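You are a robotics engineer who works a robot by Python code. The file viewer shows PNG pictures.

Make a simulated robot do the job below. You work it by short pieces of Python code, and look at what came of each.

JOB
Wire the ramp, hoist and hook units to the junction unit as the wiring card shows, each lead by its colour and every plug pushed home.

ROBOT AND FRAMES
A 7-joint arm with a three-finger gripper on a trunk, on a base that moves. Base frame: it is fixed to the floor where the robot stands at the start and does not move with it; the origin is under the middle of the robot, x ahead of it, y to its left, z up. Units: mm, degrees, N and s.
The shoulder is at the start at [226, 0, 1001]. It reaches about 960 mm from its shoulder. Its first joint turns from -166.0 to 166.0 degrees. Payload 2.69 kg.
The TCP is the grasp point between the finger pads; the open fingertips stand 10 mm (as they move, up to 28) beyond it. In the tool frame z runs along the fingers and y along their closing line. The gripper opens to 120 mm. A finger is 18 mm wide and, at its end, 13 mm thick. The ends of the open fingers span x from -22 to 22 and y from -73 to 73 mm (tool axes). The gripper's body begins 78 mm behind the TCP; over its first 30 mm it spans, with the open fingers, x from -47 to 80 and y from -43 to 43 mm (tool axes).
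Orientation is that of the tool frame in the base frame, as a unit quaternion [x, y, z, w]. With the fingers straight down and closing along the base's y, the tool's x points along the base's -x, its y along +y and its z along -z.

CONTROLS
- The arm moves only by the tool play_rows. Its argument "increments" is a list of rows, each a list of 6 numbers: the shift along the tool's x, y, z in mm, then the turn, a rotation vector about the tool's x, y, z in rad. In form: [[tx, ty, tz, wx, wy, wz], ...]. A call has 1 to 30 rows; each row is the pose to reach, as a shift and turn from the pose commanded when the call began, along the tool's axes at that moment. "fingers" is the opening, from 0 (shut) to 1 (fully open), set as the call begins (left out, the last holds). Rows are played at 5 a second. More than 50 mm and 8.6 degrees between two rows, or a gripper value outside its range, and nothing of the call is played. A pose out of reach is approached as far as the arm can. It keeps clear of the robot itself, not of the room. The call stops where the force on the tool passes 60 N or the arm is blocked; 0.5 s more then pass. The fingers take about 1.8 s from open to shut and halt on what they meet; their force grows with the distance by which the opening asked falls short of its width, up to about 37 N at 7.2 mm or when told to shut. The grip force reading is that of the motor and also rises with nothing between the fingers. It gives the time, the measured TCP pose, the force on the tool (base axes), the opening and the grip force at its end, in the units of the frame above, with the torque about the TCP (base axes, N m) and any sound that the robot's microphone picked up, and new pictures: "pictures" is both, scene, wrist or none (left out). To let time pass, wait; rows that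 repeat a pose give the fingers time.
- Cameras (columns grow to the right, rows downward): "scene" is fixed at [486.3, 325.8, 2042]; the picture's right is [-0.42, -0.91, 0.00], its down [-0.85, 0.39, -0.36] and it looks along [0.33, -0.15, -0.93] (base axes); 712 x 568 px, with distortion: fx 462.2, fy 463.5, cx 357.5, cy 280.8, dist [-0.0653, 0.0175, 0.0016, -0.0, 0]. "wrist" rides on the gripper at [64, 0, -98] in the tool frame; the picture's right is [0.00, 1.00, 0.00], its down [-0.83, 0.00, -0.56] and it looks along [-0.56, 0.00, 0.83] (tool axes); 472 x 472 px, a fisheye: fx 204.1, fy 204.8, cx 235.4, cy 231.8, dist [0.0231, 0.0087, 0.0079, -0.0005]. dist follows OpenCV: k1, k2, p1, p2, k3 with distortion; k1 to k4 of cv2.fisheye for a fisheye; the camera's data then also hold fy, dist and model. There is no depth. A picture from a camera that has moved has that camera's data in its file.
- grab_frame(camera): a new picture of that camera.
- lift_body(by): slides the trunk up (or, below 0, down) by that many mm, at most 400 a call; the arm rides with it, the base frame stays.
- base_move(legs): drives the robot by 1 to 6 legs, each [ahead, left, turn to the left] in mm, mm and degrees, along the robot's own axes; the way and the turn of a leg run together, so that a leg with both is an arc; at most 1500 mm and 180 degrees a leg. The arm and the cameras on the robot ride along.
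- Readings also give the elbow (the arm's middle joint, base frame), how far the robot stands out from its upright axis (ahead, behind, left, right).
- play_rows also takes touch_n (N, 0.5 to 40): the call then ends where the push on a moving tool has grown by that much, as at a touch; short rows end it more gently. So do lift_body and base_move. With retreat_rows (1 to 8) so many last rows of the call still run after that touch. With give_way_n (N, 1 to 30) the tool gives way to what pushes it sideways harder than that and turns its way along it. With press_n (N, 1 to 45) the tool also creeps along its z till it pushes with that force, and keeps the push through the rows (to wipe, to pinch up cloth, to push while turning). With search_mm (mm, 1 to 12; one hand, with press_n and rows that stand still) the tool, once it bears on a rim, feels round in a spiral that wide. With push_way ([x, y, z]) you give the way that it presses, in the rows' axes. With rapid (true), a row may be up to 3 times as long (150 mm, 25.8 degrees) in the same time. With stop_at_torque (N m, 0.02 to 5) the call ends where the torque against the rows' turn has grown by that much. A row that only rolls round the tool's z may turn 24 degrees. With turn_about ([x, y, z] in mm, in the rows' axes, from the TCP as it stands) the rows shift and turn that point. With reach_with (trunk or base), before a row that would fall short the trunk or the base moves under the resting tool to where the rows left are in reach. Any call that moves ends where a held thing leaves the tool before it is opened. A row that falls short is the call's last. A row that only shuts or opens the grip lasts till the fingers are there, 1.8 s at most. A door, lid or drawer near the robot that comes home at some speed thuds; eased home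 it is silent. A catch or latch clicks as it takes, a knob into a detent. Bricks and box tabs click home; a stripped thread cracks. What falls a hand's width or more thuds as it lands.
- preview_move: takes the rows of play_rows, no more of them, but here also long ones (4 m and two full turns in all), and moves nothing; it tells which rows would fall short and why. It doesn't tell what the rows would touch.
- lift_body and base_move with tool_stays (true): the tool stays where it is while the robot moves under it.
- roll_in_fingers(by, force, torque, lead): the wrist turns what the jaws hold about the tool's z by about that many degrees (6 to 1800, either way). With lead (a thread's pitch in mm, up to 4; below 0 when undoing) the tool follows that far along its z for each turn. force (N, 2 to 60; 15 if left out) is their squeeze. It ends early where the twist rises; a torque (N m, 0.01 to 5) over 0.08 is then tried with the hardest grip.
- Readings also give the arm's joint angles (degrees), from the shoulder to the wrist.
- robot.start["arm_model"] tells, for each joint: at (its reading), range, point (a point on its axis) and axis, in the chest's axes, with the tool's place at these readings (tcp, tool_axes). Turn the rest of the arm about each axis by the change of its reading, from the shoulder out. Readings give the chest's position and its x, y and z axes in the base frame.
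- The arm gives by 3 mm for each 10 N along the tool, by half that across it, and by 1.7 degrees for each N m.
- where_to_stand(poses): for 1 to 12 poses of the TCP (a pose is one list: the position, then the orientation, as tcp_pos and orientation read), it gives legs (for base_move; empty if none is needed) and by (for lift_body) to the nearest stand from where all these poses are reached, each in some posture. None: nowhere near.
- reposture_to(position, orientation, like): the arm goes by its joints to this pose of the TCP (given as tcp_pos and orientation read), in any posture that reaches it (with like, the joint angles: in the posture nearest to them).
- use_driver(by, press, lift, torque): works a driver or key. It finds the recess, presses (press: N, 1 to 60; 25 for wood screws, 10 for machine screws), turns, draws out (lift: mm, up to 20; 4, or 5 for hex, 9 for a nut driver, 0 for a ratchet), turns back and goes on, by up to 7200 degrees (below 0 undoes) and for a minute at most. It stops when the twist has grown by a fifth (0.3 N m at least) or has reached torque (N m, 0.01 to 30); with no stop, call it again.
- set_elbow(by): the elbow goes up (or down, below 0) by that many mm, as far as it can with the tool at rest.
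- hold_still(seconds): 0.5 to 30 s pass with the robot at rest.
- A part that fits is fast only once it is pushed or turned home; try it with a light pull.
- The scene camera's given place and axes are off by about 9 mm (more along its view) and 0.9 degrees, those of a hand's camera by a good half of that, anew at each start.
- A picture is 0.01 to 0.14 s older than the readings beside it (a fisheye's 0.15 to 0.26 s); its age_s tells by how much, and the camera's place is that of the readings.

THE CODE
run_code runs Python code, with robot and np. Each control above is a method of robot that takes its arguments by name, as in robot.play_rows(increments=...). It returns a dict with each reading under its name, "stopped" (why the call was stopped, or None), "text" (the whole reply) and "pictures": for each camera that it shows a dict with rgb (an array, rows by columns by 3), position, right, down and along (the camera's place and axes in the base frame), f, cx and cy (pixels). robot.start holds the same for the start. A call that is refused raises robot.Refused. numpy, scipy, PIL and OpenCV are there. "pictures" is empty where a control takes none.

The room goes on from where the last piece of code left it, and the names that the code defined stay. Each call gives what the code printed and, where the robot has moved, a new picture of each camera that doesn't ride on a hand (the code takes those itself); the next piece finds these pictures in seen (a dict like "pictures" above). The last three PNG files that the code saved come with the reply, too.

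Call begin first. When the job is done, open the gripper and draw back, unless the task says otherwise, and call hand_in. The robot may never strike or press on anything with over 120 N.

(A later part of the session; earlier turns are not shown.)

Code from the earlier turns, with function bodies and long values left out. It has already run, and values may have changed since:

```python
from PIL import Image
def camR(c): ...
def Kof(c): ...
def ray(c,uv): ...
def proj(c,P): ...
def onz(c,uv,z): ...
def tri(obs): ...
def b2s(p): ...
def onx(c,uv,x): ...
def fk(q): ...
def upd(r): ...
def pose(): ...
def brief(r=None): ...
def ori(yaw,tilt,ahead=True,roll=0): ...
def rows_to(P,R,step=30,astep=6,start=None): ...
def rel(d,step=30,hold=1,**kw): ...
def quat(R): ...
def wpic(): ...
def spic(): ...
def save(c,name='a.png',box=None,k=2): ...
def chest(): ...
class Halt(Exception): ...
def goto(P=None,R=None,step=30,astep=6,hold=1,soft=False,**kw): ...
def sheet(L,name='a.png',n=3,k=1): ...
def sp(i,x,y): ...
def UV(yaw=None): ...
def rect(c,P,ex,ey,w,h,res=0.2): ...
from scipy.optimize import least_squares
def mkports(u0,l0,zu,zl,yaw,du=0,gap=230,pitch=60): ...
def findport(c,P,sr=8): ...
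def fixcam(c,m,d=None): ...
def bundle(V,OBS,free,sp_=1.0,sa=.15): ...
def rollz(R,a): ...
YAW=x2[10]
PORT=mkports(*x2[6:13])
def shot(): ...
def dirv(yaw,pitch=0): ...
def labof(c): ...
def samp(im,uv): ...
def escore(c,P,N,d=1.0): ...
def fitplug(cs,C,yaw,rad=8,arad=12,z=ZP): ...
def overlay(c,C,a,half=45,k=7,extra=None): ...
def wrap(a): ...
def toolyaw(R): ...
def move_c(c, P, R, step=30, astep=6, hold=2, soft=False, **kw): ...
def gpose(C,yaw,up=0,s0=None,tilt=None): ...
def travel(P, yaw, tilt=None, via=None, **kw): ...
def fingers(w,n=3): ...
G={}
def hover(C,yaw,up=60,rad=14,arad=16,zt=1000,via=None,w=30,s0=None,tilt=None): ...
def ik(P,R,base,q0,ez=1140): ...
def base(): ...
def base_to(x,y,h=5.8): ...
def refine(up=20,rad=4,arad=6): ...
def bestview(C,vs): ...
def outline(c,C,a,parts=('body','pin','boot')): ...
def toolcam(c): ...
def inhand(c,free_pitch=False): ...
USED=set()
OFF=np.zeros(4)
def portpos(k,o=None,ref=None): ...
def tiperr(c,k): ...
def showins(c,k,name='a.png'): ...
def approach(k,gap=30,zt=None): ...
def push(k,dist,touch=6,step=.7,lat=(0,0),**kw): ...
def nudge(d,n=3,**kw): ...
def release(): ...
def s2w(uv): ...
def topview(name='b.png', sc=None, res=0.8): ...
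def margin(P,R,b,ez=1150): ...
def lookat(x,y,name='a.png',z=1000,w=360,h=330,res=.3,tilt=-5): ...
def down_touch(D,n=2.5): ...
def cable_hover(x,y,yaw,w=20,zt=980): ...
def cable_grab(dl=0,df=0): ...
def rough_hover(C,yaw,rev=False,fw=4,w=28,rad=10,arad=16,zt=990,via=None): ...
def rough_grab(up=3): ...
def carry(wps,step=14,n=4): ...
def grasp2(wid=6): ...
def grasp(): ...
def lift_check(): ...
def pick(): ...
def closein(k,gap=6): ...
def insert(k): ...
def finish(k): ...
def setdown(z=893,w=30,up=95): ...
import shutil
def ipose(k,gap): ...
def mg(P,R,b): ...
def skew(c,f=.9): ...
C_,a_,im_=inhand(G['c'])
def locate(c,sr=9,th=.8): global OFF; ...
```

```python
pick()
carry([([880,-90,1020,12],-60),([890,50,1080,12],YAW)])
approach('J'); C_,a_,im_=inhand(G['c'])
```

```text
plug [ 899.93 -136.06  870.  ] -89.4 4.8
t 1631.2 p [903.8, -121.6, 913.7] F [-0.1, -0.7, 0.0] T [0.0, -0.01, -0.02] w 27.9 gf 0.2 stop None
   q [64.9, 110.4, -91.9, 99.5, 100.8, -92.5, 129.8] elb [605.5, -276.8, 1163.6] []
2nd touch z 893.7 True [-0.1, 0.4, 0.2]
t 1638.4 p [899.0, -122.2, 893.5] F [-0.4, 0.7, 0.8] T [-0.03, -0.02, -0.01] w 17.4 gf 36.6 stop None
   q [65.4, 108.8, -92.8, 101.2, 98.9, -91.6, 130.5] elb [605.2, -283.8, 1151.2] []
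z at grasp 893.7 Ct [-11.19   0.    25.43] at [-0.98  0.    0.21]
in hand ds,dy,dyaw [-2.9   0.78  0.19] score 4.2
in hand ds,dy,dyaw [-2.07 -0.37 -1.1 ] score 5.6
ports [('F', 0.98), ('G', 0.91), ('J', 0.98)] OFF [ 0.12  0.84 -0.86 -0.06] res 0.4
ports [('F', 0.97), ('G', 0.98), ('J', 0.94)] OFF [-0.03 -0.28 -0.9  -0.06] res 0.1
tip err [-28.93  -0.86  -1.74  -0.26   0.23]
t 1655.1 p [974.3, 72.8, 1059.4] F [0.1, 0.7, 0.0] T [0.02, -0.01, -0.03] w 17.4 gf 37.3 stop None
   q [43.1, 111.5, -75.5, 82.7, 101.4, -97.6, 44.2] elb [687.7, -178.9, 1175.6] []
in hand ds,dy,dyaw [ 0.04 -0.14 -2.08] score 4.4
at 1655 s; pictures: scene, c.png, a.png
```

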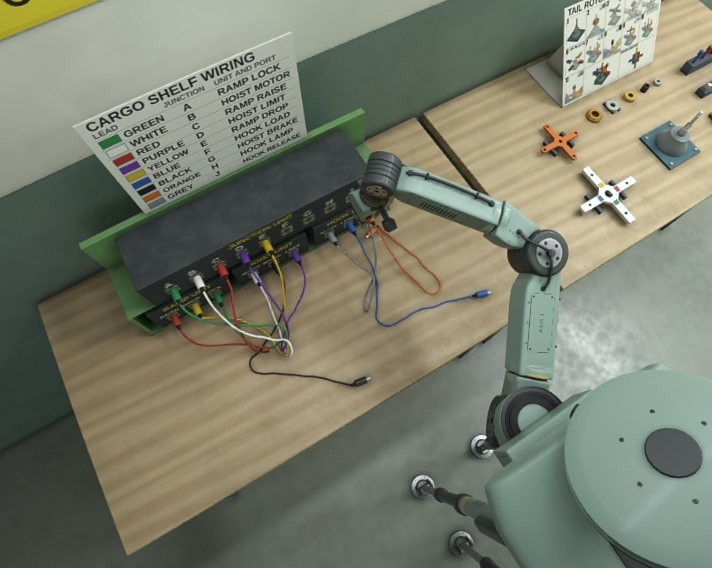

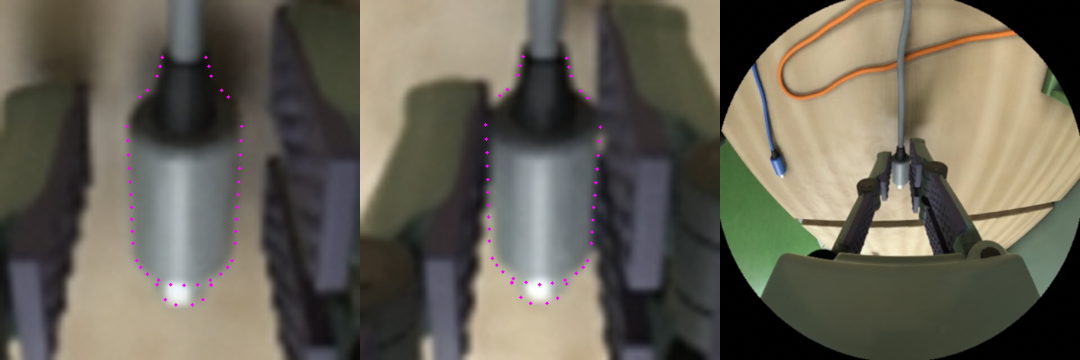

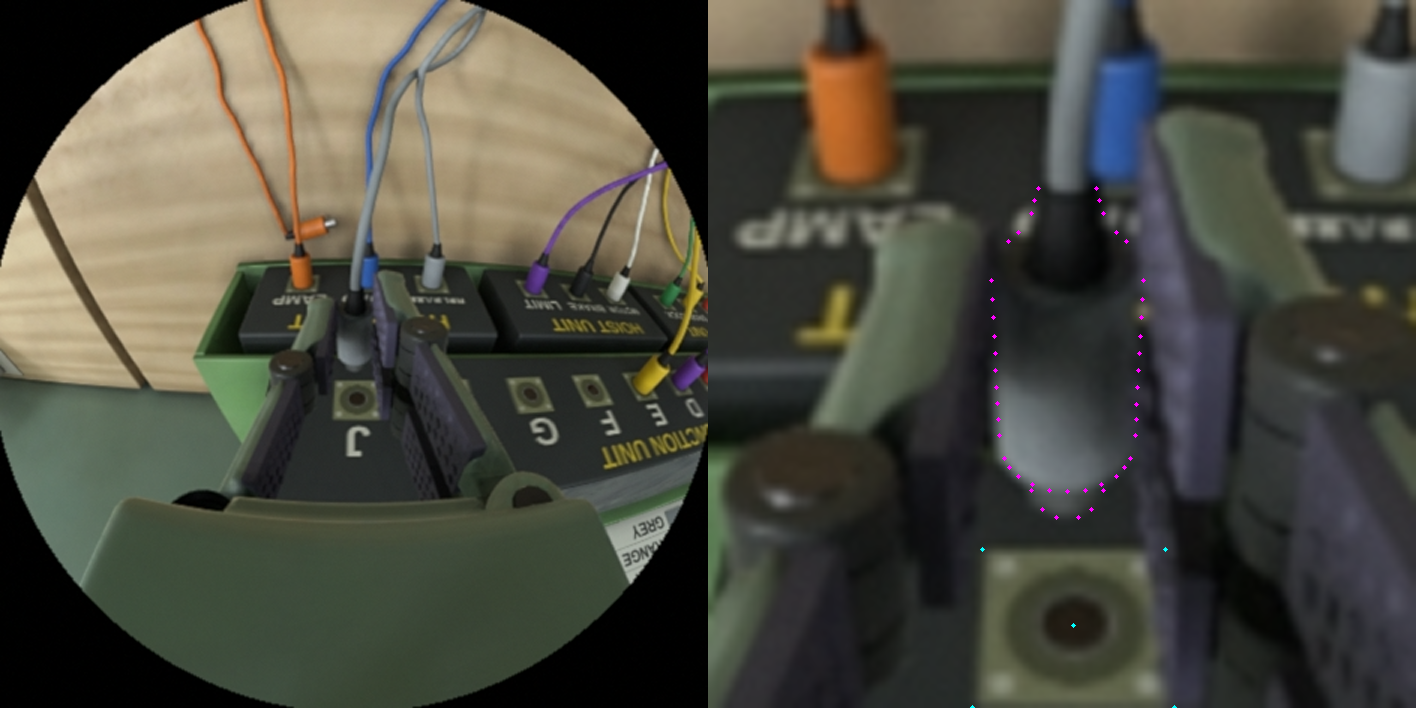

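```python
skew(G['c'],.6); insert('J'); shutil.copy('a.png','b.png')
travel([900,-40,1110],20); cable_hover(940,-26,25)
```

```text
in hand ds,dy,dyaw [ 0.04 -0.14 -2.08] score 4.4
ports [('F', 0.96), ('G', 0.98)] OFF [-0.55  0.55 -0.07 -0.02] res 0.1
tip err [-5.58  0.91  1.71 -0.07  0.08]
push F(u,l,z) [-4.19  0.32 -0.3 ] | []
seated [10.68  1.48  0.59 -0.04 -1.2 ] snap True T [-0.09, 0.53, -0.05]
depth:force 3.1:-4,0,-1 z61| 3.9:-4,0,-0 z60| 5.5:-7,-0,0 z62| 6.0:-8,1,1 z61| 5.1:-10,-1,1 z60| 5.1:-11,1,-1 z62| 5.4:-12,0,-2 z62| 9.6:-10,-0,1 z61| 10.0:-10,1,-1 z61*| 10.3:-14,0,0 z61| 10.4:-15,-1,-0 z61| 11.7:-18,-1,0 z62| 11.9:-20,-2,0 z62| 11.9:-9,-2,-1 z62| 11.8:-4,-2,0 z62| 11.7:-3,0,1 z62| 11.7:-1,1,2 z61| 11.4:5,2,3 z61| 11.4:3,0,3 z61|
t 1677.4 p [1012.0, 77.5, 1065.0] F [-0.1, 0.1, -0.1] T [-0.01, 0.0, 0.01] w 28.9 gf 0.1 stop None
   q [37.3, 110.9, -77.2, 71.8, 99.3, -98.4, 37.4] elb [703.0, -150.2, 1175.9] []
ports [('F', 0.96), ('G', 0.97)] OFF [ 0.49  0.49  0.75 -0.09] res 0.6
t 1685.9 p [938.5, -27.3, 914.6] F [0.2, 0.3, -0.2] T [0.01, 0.04, -0.01] w 20.4 gf 0.0 stop None
   q [55.1, 99.8, -83.0, 91.8, 100.1, -96.7, 19.1] elb [655.6, -253.1, 1101.1] []
at 1686 s; pictures: scene, b.png, a.png
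```

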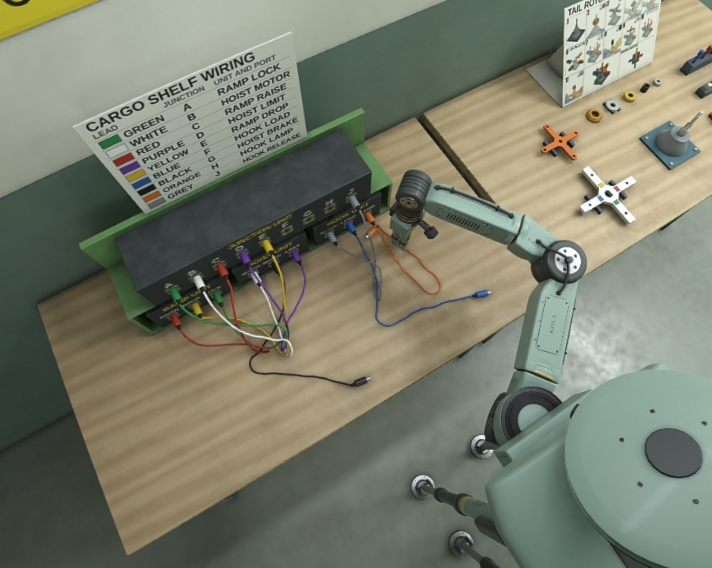

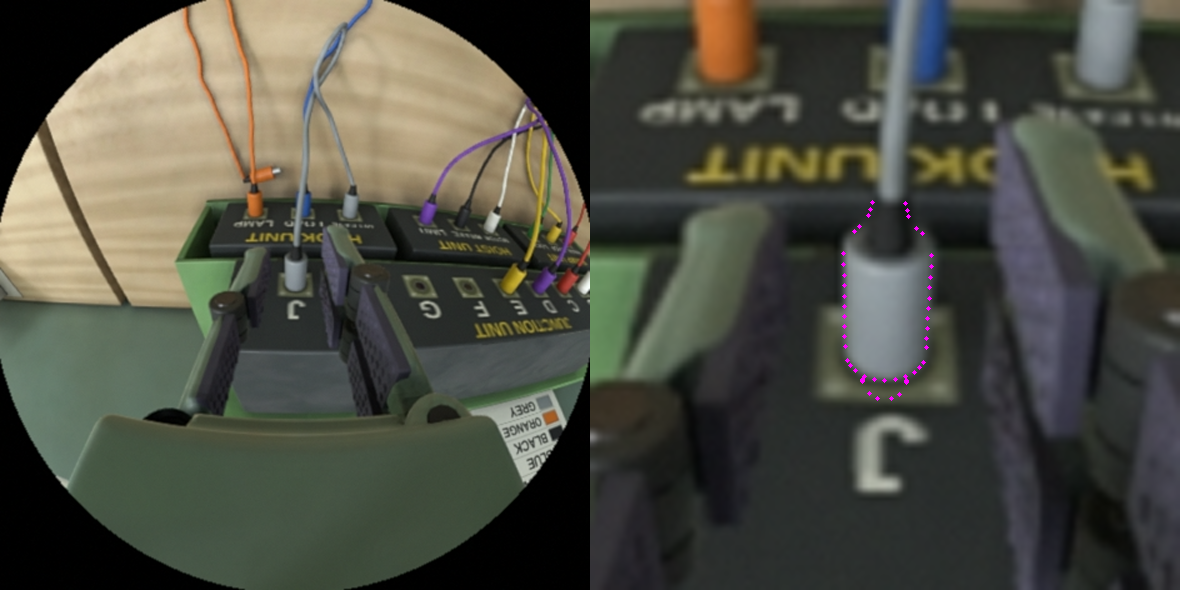

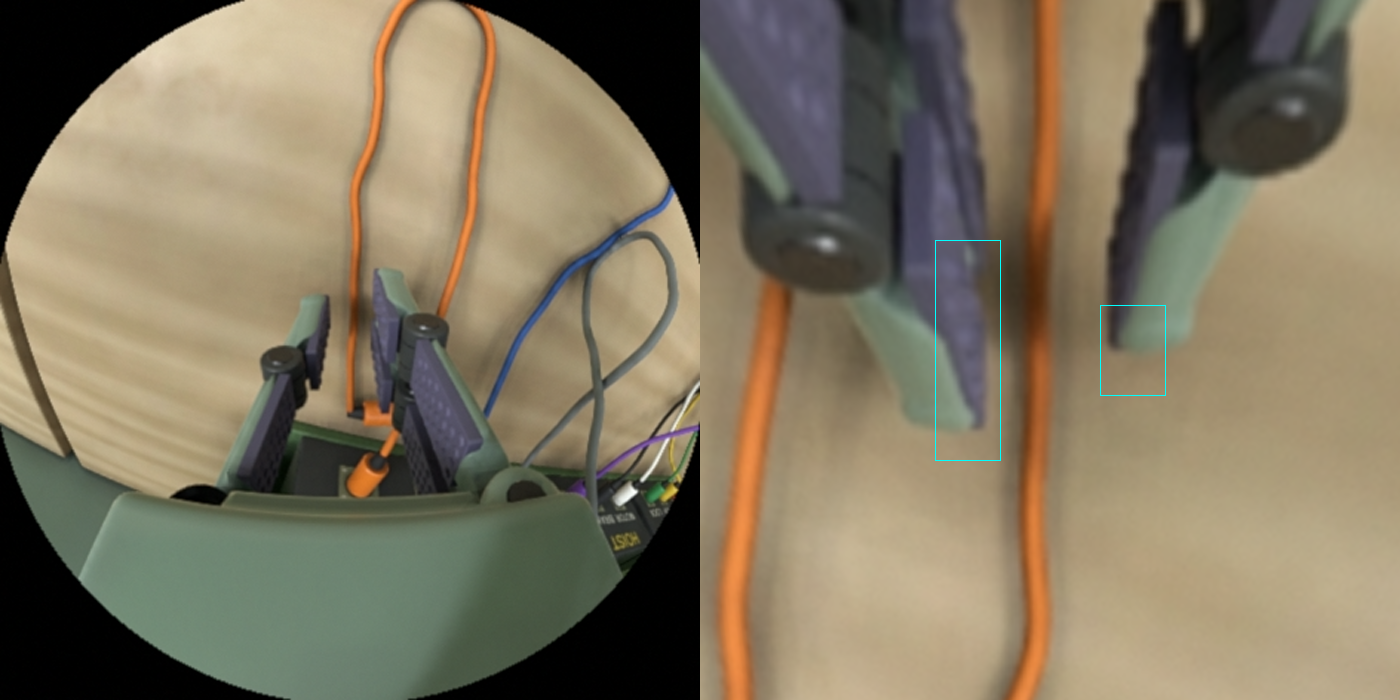

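```python
cable_grab(dl=2)
carry([([925,-60,897],20),([900,-140,897],10),([850,-175,897],10)],step=8); setdown(891,w=22)
cA=lookat(880,-60,'b.png',z=1030,w=500,h=400,res=.42)
```

```text
t 1689.4 p [940.8, -23.8, 891.0] F [-0.4, -0.5, 0.1] T [0.01, 0.03, 0.02] w 20.4 gf 0.1 stop stopped in row 12: the force on the tool changed by as much as was asked; the commanded pose now lies on the row's line, as far along as the tool got
   q [55.1, 98.0, -85.1, 93.0, 98.3, -94.6, 19.8] elb [660.9, -253.2, 1094.1] []
t 1693.8 p [940.1, -24.6, 888.9] F [0.7, 1.2, 0.9] T [-0.01, -0.04, 0.02] w 0.6 gf 37.5 stop None
   q [55.1, 97.9, -84.9, 92.9, 98.2, -94.7, 20.2] elb [659.0, -252.5, 1092.4] []
t 1694.9 p [935.5, -32.7, 892.4] F [-0.3, -0.6, -1.0] T [-0.03, 0.01, -0.02] w 0.0 gf 29.8 stop stopped in row 2: the held thing left the tool; the commanded pose is now the measured one
   q [56.2, 97.8, -84.5, 93.4, 98.1, -95.1, 20.4] elb [657.0, -260.6, 1090.9] []
Traceback (most recent call last):
  File "code91", line 3, in <module>
    carry([([925,-60,897],20),([900,-140,897],10),([850,-175,897],10)],step=8); setdown(891,w=22)
    ~~~~~^^^^^^^^^^^^^^^^^^^^^^^^^^^^^^^^^^^^^^^^^^^^^^^^^^^^^^^^^^^^^^^^^^^^^
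  File "code43", line 7, in carry
    travel(P[:3],yaw,tilt=tl,step=step,astep=4,touch_n=n)
    ~~~~~~^^^^^^^^^^^^^^^^^^^^^^^^^^^^^^^^^^^^^^^^^^^^^^^
  File "code19", line 22, in travel
    goto(p0+(np.array(P)-p0)*i/n,ori(y0+dy*i/n,tilt,False),hold=1 if i==n else 0,**kw)
    ~~~~^^^^^^^^^^^^^^^^^^^^^^^^^^^^^^^^^^^^^^^^^^^^^^^^^^^^^^^^^^^^^^^^^^^^^^^^^^^^^^
  File "code7", line 11, in goto
    brief(); raise Halt(str(r['stopped']))
             ^^^^^^^^^^^^^^^^^^^^^^^^^^^^^
Halt: stopped in row 2: the held thing left the tool; the commanded pose is now the measured one
at 1695 s; pictures: scene
```

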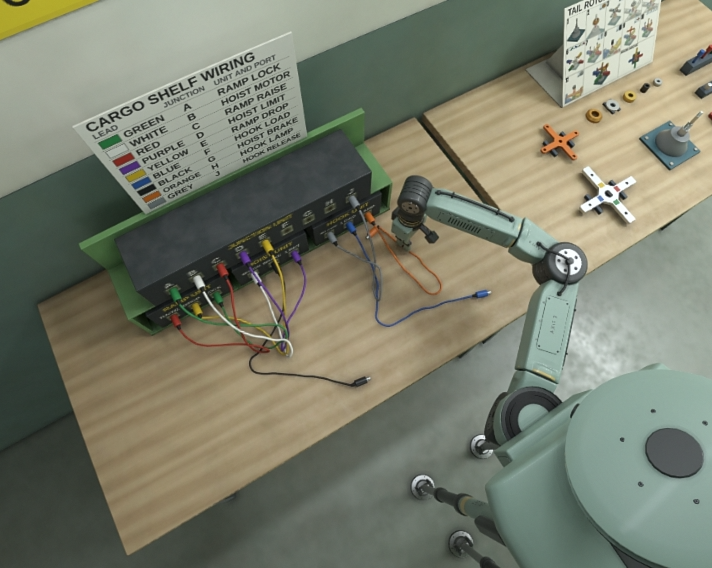

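```python
fingers(20); rel([0,0,25]); cable_hover(938,-26,25,zt=915)
```

```text
t 1698.5 p [936.6, -24.5, 913.2] F [0.1, -0.2, 0.2] T [-0.03, 0.0, -0.02] w 20.1 gf 0.0 stop None
   q [55.4, 98.8, -82.3, 92.5, 99.4, -97.0, 19.7] elb [659.6, -254.7, 1097.7] []
at 1699 s; pictures: scene, a.png
```

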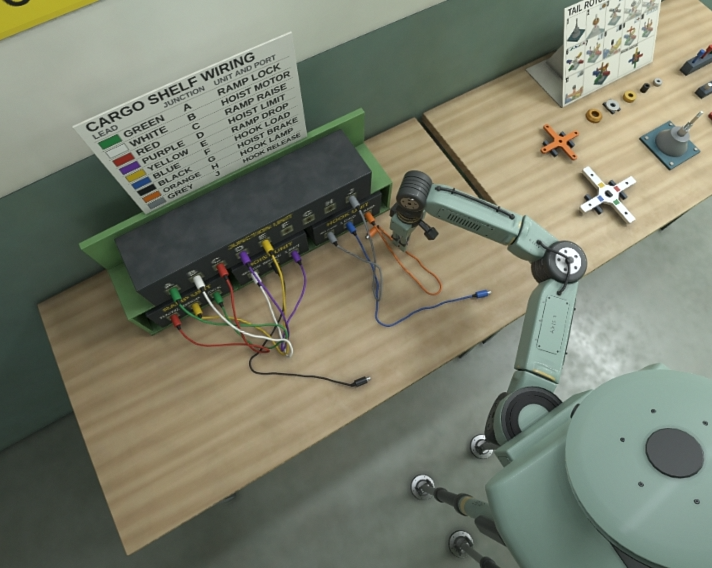

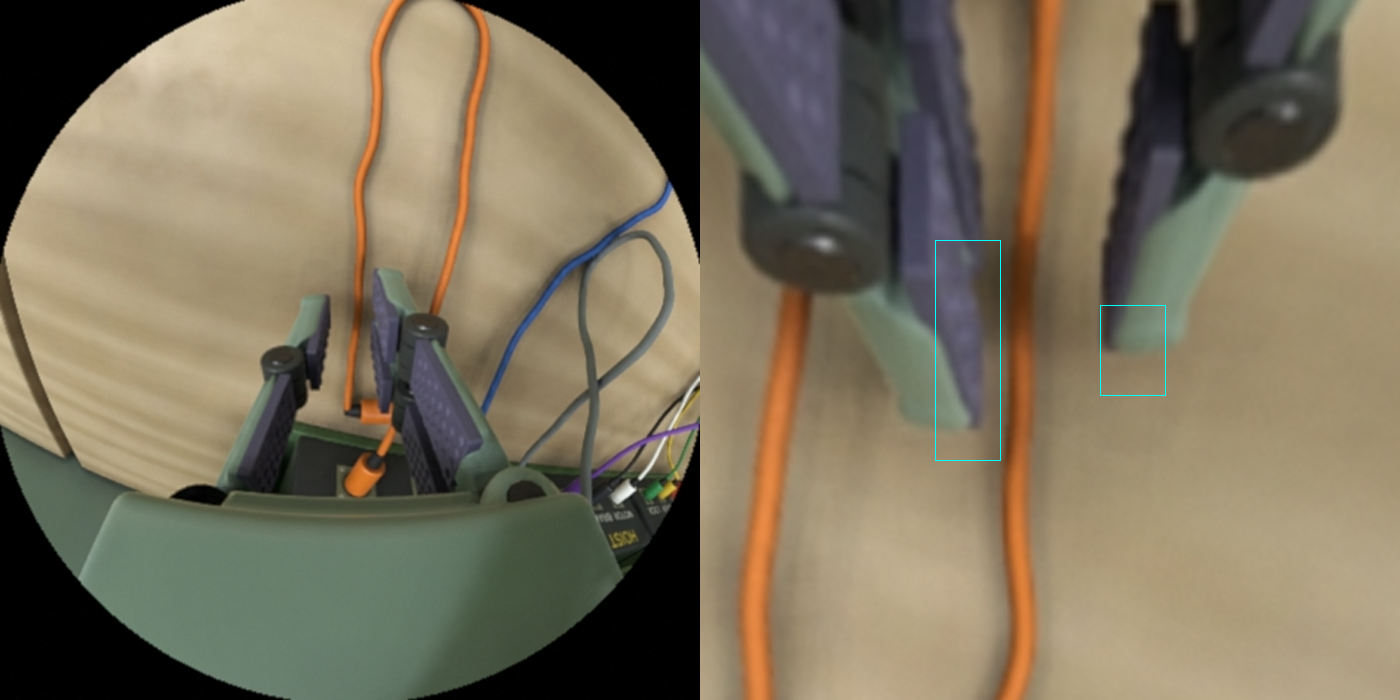

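```python
def cable_grab(dl=0,df=0):
    x,y,yaw=G['cg']; c=G['c']; P=np.array([x,y,c['p2'][2]])+dirv(yaw+90)*dl+dirv(yaw)*df
    move_c(c,P,ori(yaw,0,False),hold=1)
    down_touch(pose()[0][2]-888); fingers(9); down_touch(2)
    for i in range(6):
        r=upd(robot.play_rows(increments=[[0,0,.7,0,0,0]]*3))
        if r['ft_force'][2]>4: break
    brief(); r=fingers(0,5); brief()
    if r['grip_width']<2: raise Halt('missed')
cable_grab(dl=5.5)
carry([([925,-60,897],20),([900,-140,897],10),([850,-175,897],10)],step=8); setdown(891,w=22)
cA=lookat(880,-60,'b.png',z=1030,w=500,h=400,res=.42)
```

```text
t 1709.8 p [937.7, -21.5, 887.8] F [0.4, 0.1, 5.3] T [-0.04, 0.06, 0.03] w 7.8 gf 0.1 stop None
   q [54.9, 97.0, -84.5, 93.4, 97.3, -95.0, 20.6] elb [664.7, -249.5, 1085.9] []
t 1711.6 p [938.5, -20.1, 887.3] F [-0.1, 0.0, 7.6] T [-0.03, 0.03, -0.02] w 4.6 gf 30.2 stop None
   q [54.9, 97.1, -84.4, 93.5, 97.3, -95.0, 20.7] elb [664.7, -249.5, 1085.9] []
t 1712.4 p [938.4, -20.5, 887.6] F [-0.4, -0.4, 3.1] T [0.04, 0.02, 0.03] w 4.0 gf 30.2 stop stopped in row 1: the force on the tool changed by as much as was asked; the commanded pose now lies on the row's line, as far along as the tool got
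   q [54.9, 97.1, -84.3, 93.5, 97.3, -95.1, 20.8] elb [664.7, -249.5, 1085.9] []
Traceback (most recent call last):
  File "code93", line 12, in <module>
    carry([([925,-60,897],20),([900,-140,897],10),([850,-175,897],10)],step=8); setdown(891,w=22)
    ~~~~~^^^^^^^^^^^^^^^^^^^^^^^^^^^^^^^^^^^^^^^^^^^^^^^^^^^^^^^^^^^^^^^^^^^^^
  File "code43", line 7, in carry
    travel(P[:3],yaw,tilt=tl,step=step,astep=4,touch_n=n)
    ~~~~~~^^^^^^^^^^^^^^^^^^^^^^^^^^^^^^^^^^^^^^^^^^^^^^^
  File "code19", line 22, in travel
    goto(p0+(np.array(P)-p0)*i/n,ori(y0+dy*i/n,tilt,False),hold=1 if i==n else 0,**kw)
    ~~~~^^^^^^^^^^^^^^^^^^^^^^^^^^^^^^^^^^^^^^^^^^^^^^^^^^^^^^^^^^^^^^^^^^^^^^^^^^^^^^
  File "code7", line 11, in goto
    brief(); raise Halt(str(r['stopped']))
             ^^^^^^^^^^^^^^^^^^^^^^^^^^^^^
Halt: stopped in row 1: the force on the tool changed by as much as was asked; the commanded pose now lies on the row's line, as far along as the tool got
at 1713 s; pictures: scene
```

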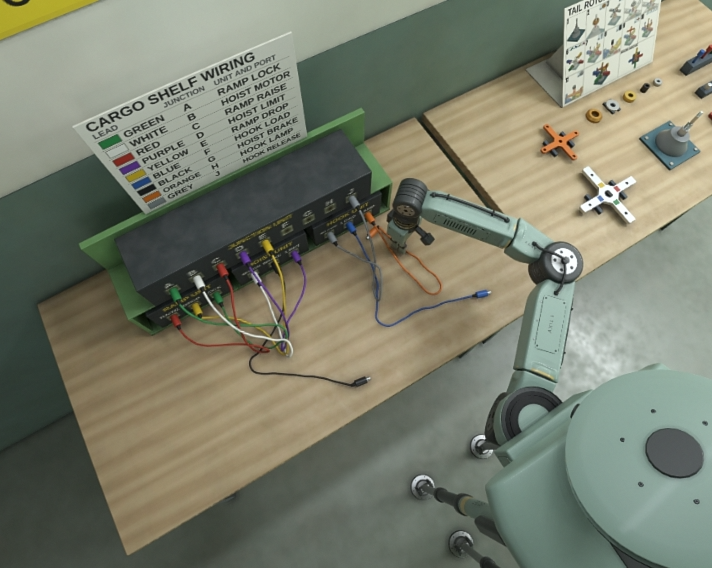

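```python
rel([0,0,9],step=3)
carry([([925,-60,897],20),([900,-140,897],10),([850,-175,897],10)],step=8); setdown(891,w=22)
cA=lookat(880,-60,'b.png',z=1030,w=500,h=400,res=.42)
```

```text
at 1732 s; pictures: scene, b.png
```

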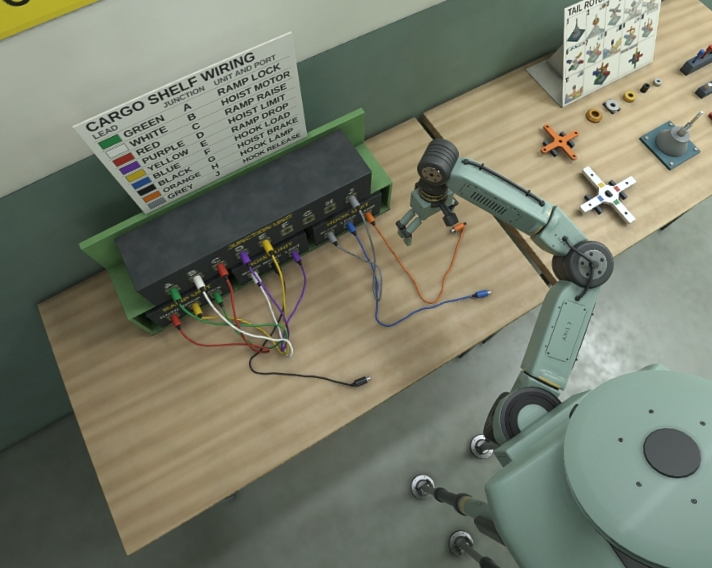

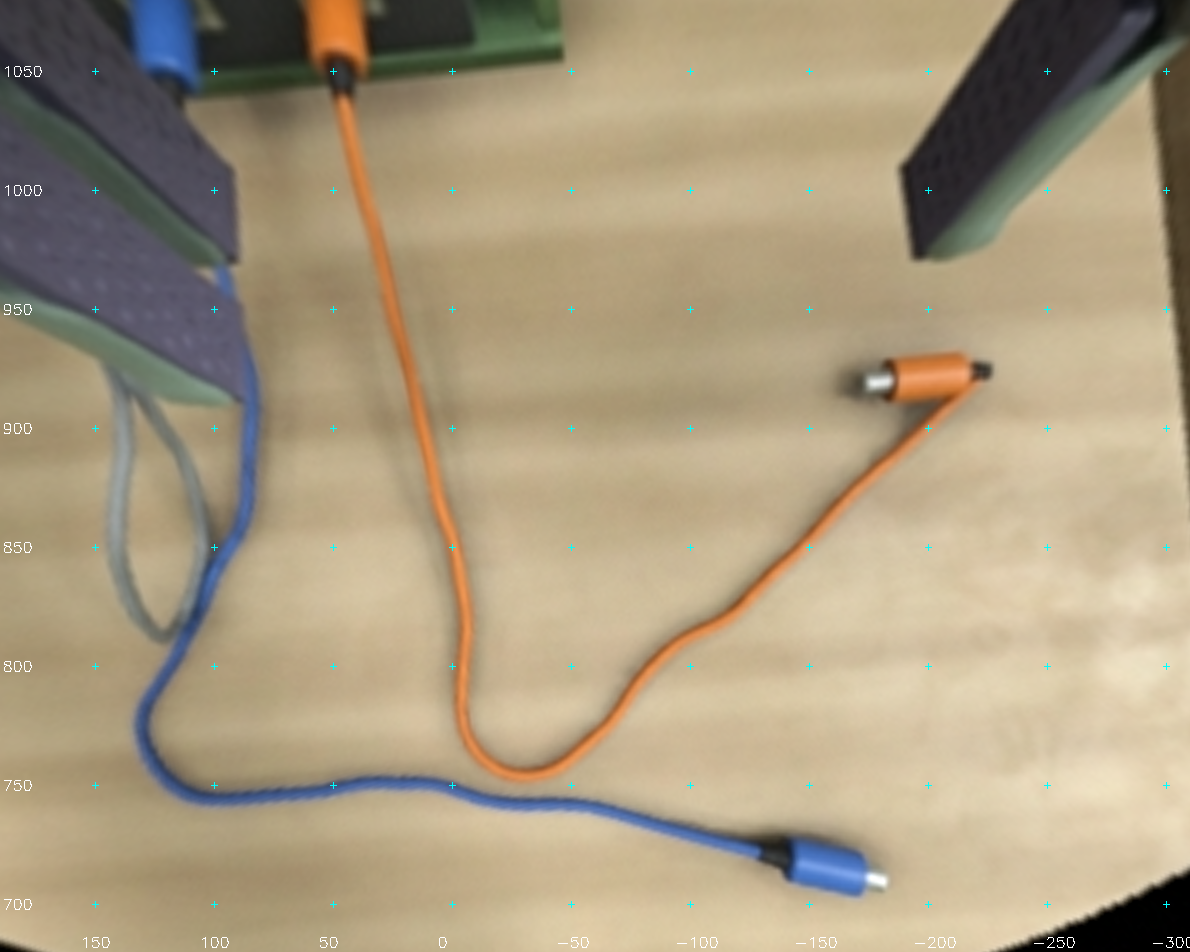

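```python
print(pose())
topview()
```

```text
(array([ 899.3,  -59.1, 1029.2]), array([[-0.99, -0.1 , -0.08],
       [-0.1 ,  0.99, -0.01],
       [ 0.08, -0.  , -1.  ]]))
at 1732 s; pictures: b.png
```

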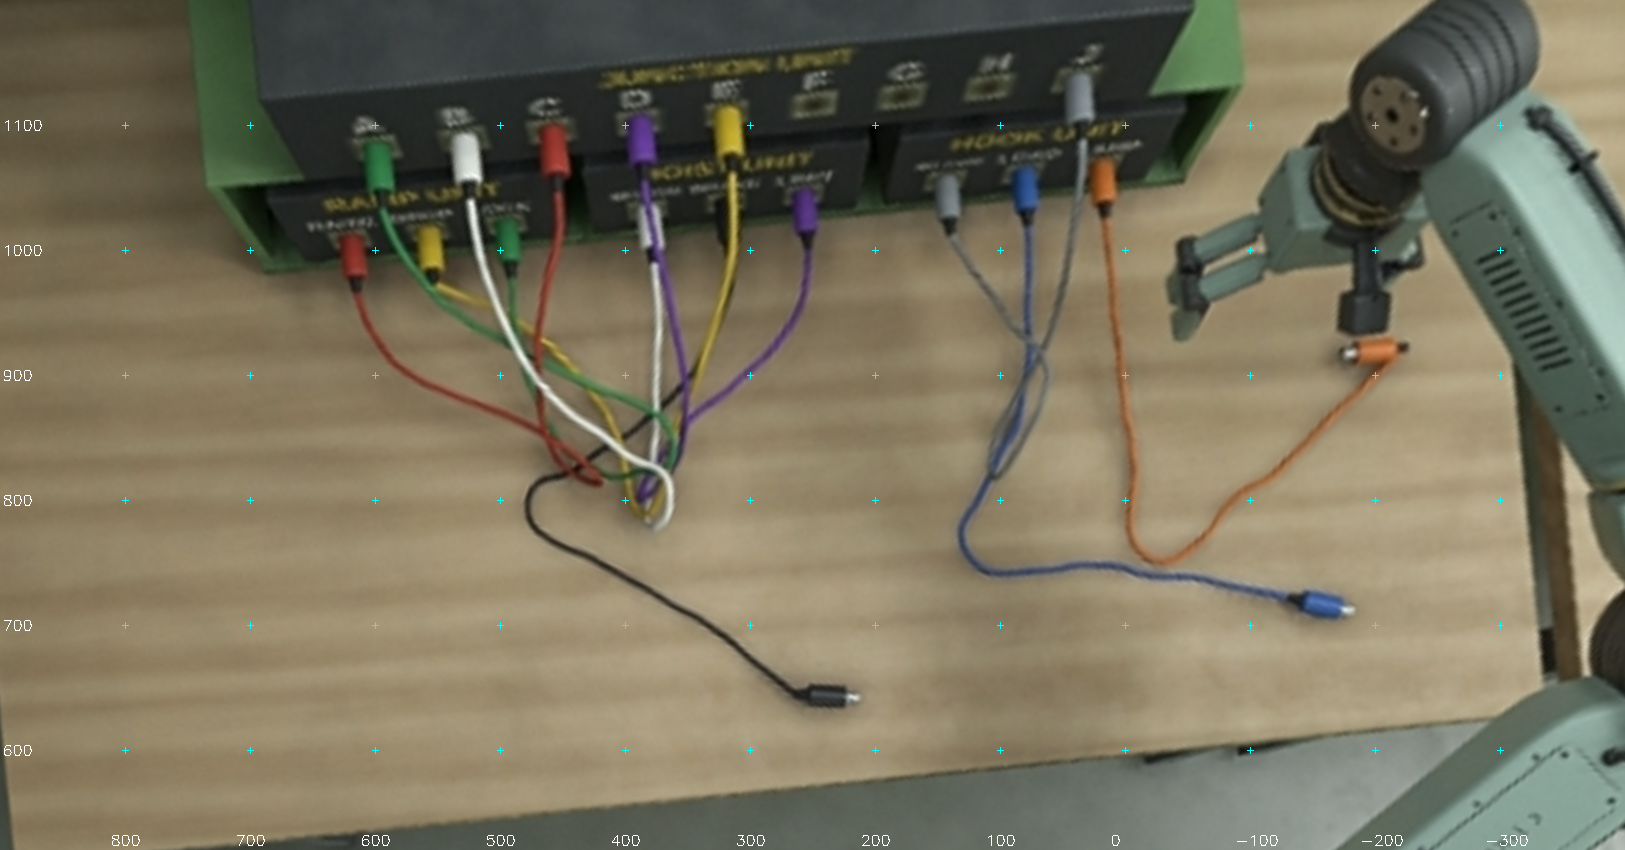

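```python
rough_hover([922,-201],95,fw=7,w=26)
```

```text
plug [ 919.86 -196.88  870.  ] 96.4 8.3
t 1736.3 p [921.2, -192.4, 935.8] F [0.1, 0.0, -0.2] T [-0.02, -0.01, 0.04] w 26.1 gf 0.2 stop None
   q [70.5, 101.4, -82.2, 87.3, 101.0, -98.4, -70.3] elb [584.0, -309.7, 1114.3] []
at 1736 s; pictures: scene, a.png
```

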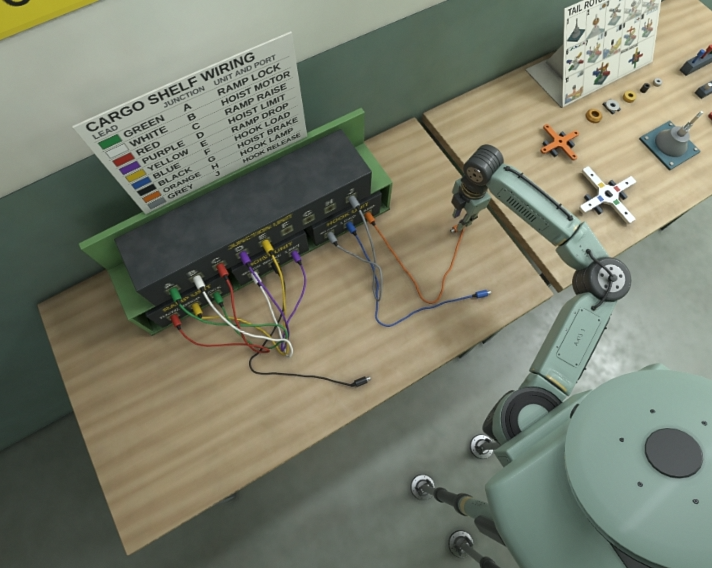

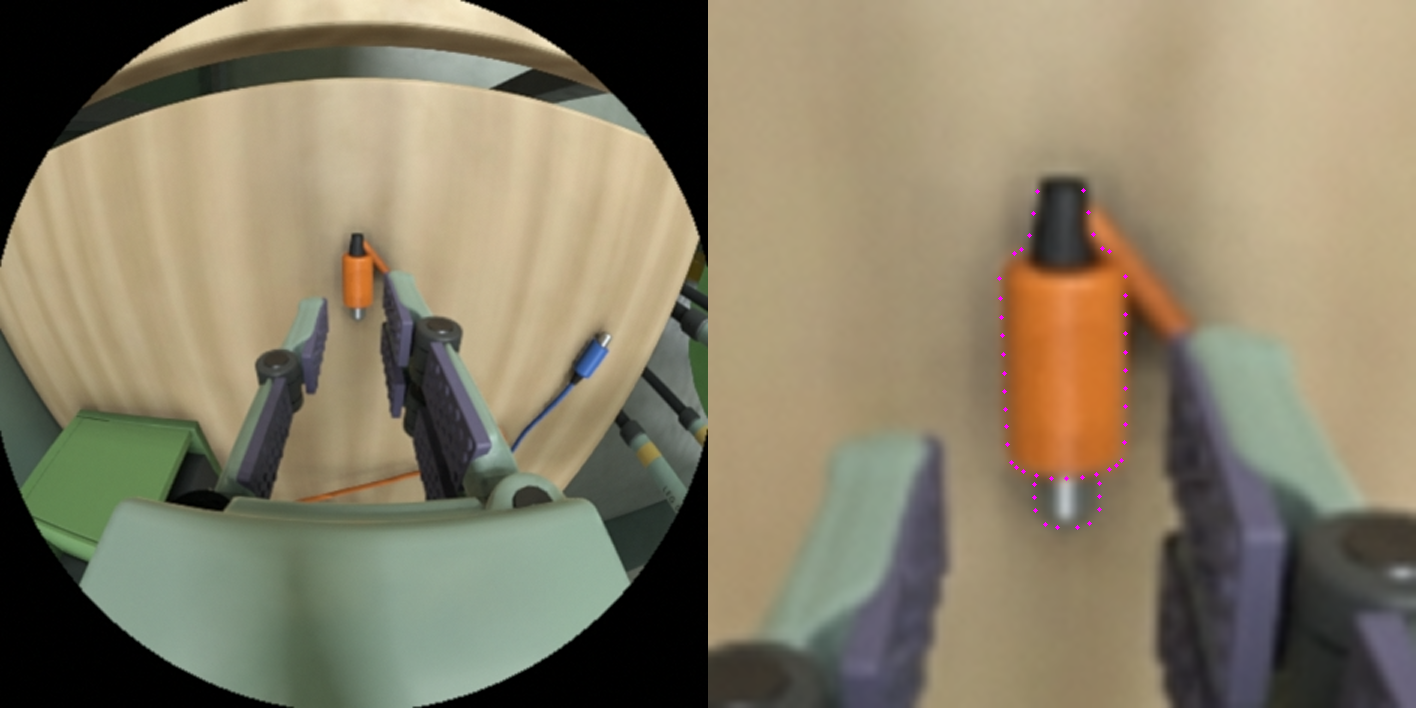

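```python
rough_grab(up=5)
rel([0,0,25],step=8,touch_n=4)
ims=[shot()['rgb']]
carry([([925,-190,925],45),([925,-190,925],0)])
ims.append(shot()['rgb']); brief()
carry([([915,-190,925],-45)])
ims.append(shot()['rgb']); brief()
sheet(ims,'a.png')
```

```text
t 1740.6 p [919.2, -191.0, 892.6] F [-0.3, 0.3, 0.3] T [-0.01, 0.01, 0.01] w 17.9 gf 31.4 stop None
   q [71.2, 98.8, -85.0, 89.8, 98.8, -95.0, -70.6] elb [581.7, -313.8, 1093.0] []
t 1749.1 p [924.3, -188.9, 924.0] F [0.3, 0.5, -0.4] T [0.01, 0.0, -0.03] w 17.9 gf 31.8 stop None
   q [70.7, 106.9, -89.1, 87.6, 106.8, -91.6, 23.6] elb [580.3, -303.2, 1138.9] []
t 1752.5 p [914.6, -190.9, 925.0] F [0.6, -0.5, 0.0] T [0.01, 0.02, 0.02] w 17.9 gf 31.7 stop None
   q [72.4, 109.3, -90.8, 89.7, 109.3, -89.2, 68.4] elb [570.0, -303.3, 1153.4] []
at 1752 s; pictures: scene, a.png
```

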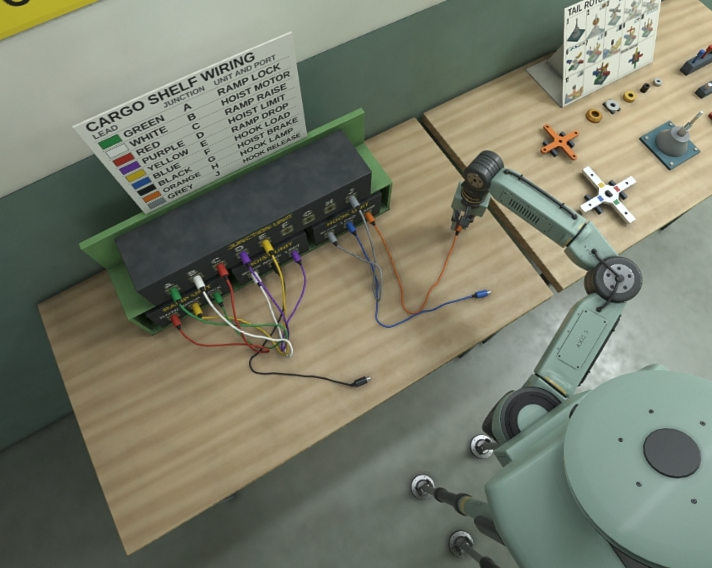

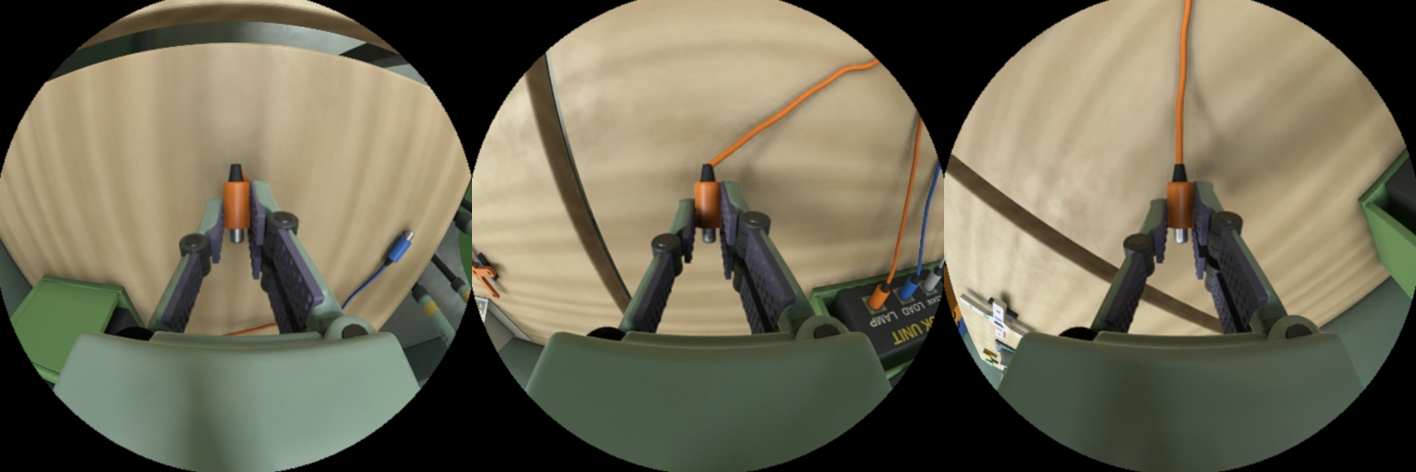

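```python
carry([([922,-197,915],-45)])
setdown(894,up=70)
p,_=pose(); C=p[:2]-dirv(-45)[:2]*7
hover(C,-45,zt=960,w=28)
```

```text
plug [ 916.01 -190.66  870.  ] -49.1 7.4
t 1759.0 p [905.7, -179.6, 954.4] F [-0.4, 0.0, 0.0] T [-0.02, 0.0, 0.02] w 27.5 gf 0.0 stop None
   q [75.8, 108.5, -82.9, 100.8, 98.2, -90.7, 77.8] elb [555.0, -312.6, 1153.1] []
at 1759 s; pictures: scene, a.png
```

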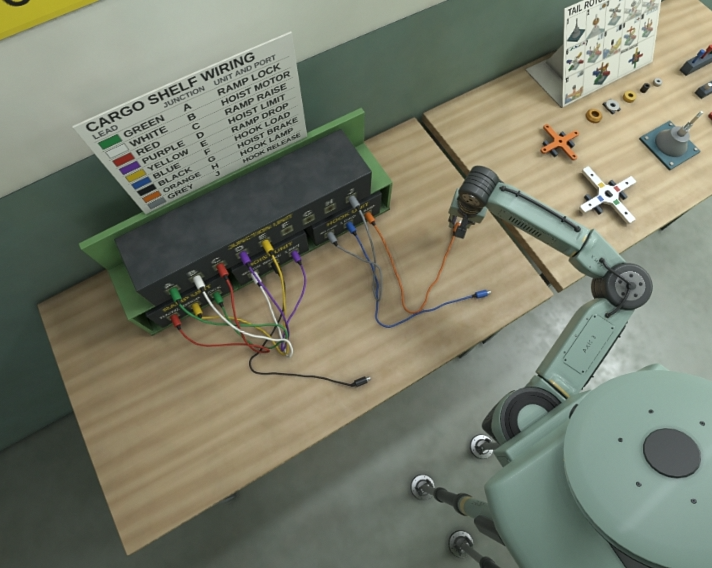

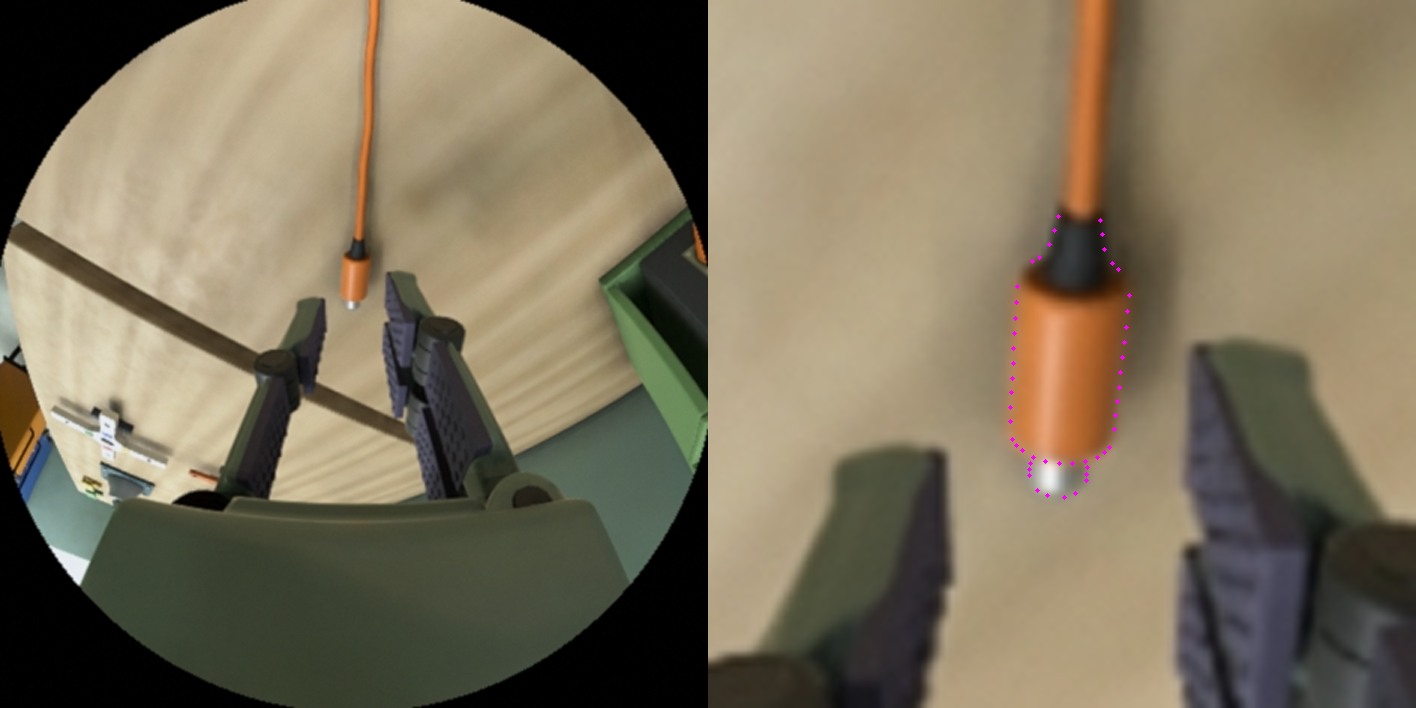

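```python
pick(); print(portpos('H'),portpos('G'),portpos('F'))
```

```text
plug [ 916.9 -192.   870. ] -49.6 7.0
t 1760.4 p [905.3, -177.9, 910.8] F [0.0, -1.0, -0.4] T [0.05, -0.01, -0.01] w 27.5 gf 0.0 stop None
   q [75.1, 105.7, -86.5, 103.0, 94.1, -88.7, 84.0] elb [557.3, -319.7, 1131.2] []
2nd touch z 892.1 True [0.2, -0.1, -0.2]
t 1767.1 p [908.7, -179.1, 892.5] F [-0.7, 0.5, -0.3] T [0.01, 0.03, 0.02] w 17.6 gf 37.0 stop None
   q [75.3, 104.4, -88.1, 103.6, 92.2, -86.8, 84.9] elb [559.2, -322.9, 1121.5] []
z at grasp 892.2 Ct [-11.08   0.    25.14] at [-0.98  0.    0.21]
in hand ds,dy,dyaw [-0.52  0.04 -0.46] score 7.2
in hand ds,dy,dyaw [ 0.03 -0.4  -1.78] score 8.4
[1036.48  141.17 1037.67] [1030.52  200.88 1037.67] [1024.57  260.58 1037.67]
at 1769 s; pictures: scene, a.png, c.png
```

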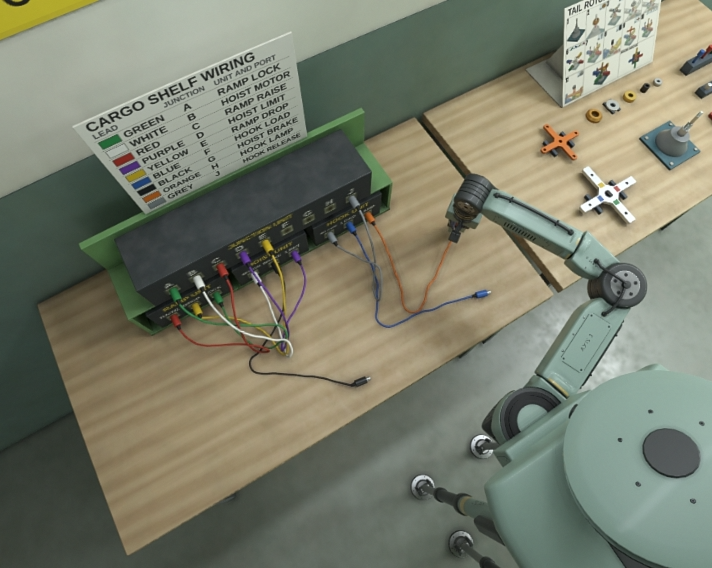

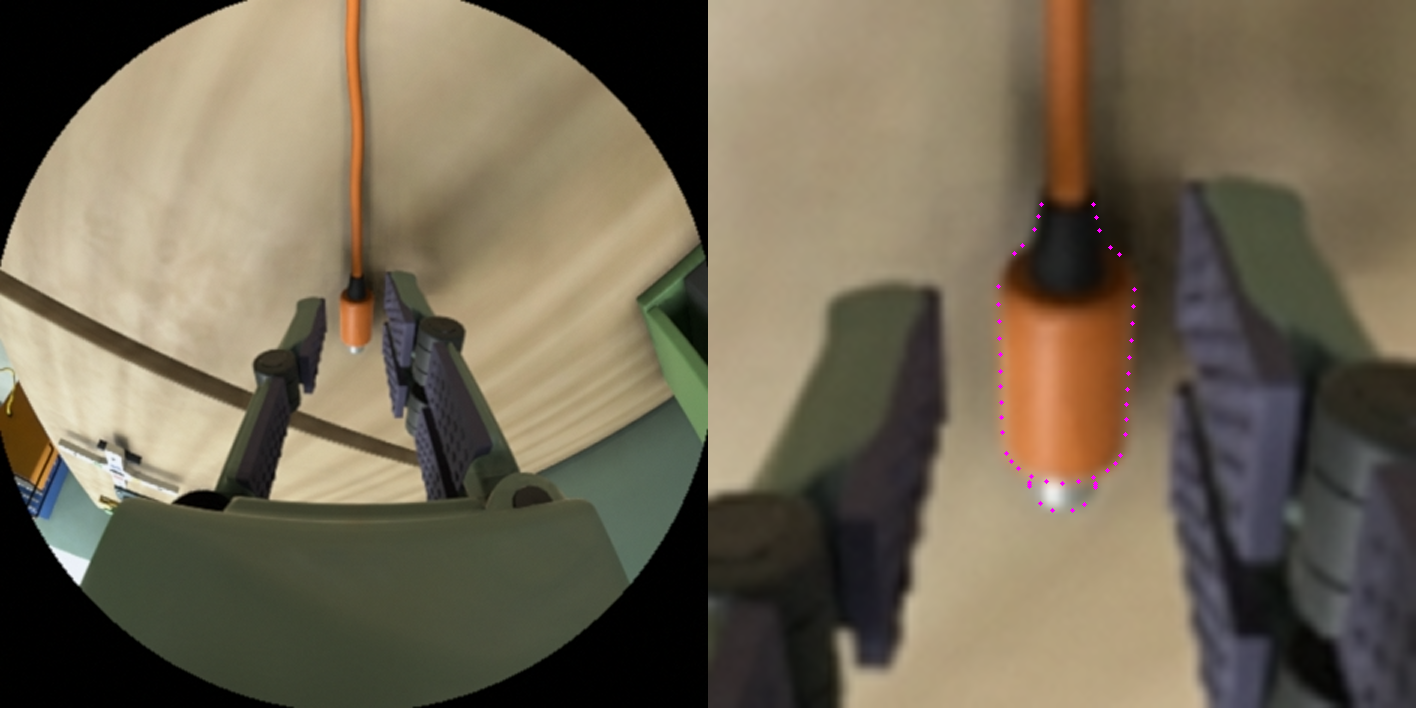

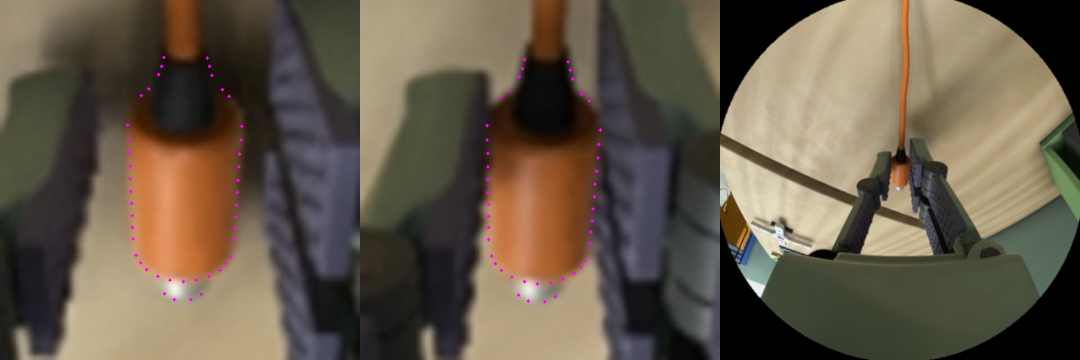

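```python
carry([([870,-130,980],-30),([840,-20,1070],-10),([850,90,1100],YAW),([890,130,1085,12],YAW)])
approach('H'); C_,a_,im_=inhand(G['c']); Image.fromarray(im_).save('c.png')
```

```text
ports [('F', 0.9), ('H', 0.98)] OFF [-0.61  0.3  -0.57 -0.04] res 0.2
ports [('F', 0.98), ('H', 0.96)] OFF [ 0.64  0.01 -0.09 -0.04] res 0.3
tip err [-29.29  -0.71  -1.03  -0.16   0.02]
t 1790.6 p [966.0, 133.1, 1059.3] F [0.2, 0.2, -0.5] T [0.0, 0.0, -0.02] w 17.6 gf 36.4 stop None
   q [36.4, 113.1, -76.9, 81.4, 101.8, -97.6, 49.6] elb [698.5, -143.1, 1182.0] []
in hand ds,dy,dyaw [ 0.51 -0.44 -2.76] score 7.5
at 1791 s; pictures: scene, a.png, c.png
```

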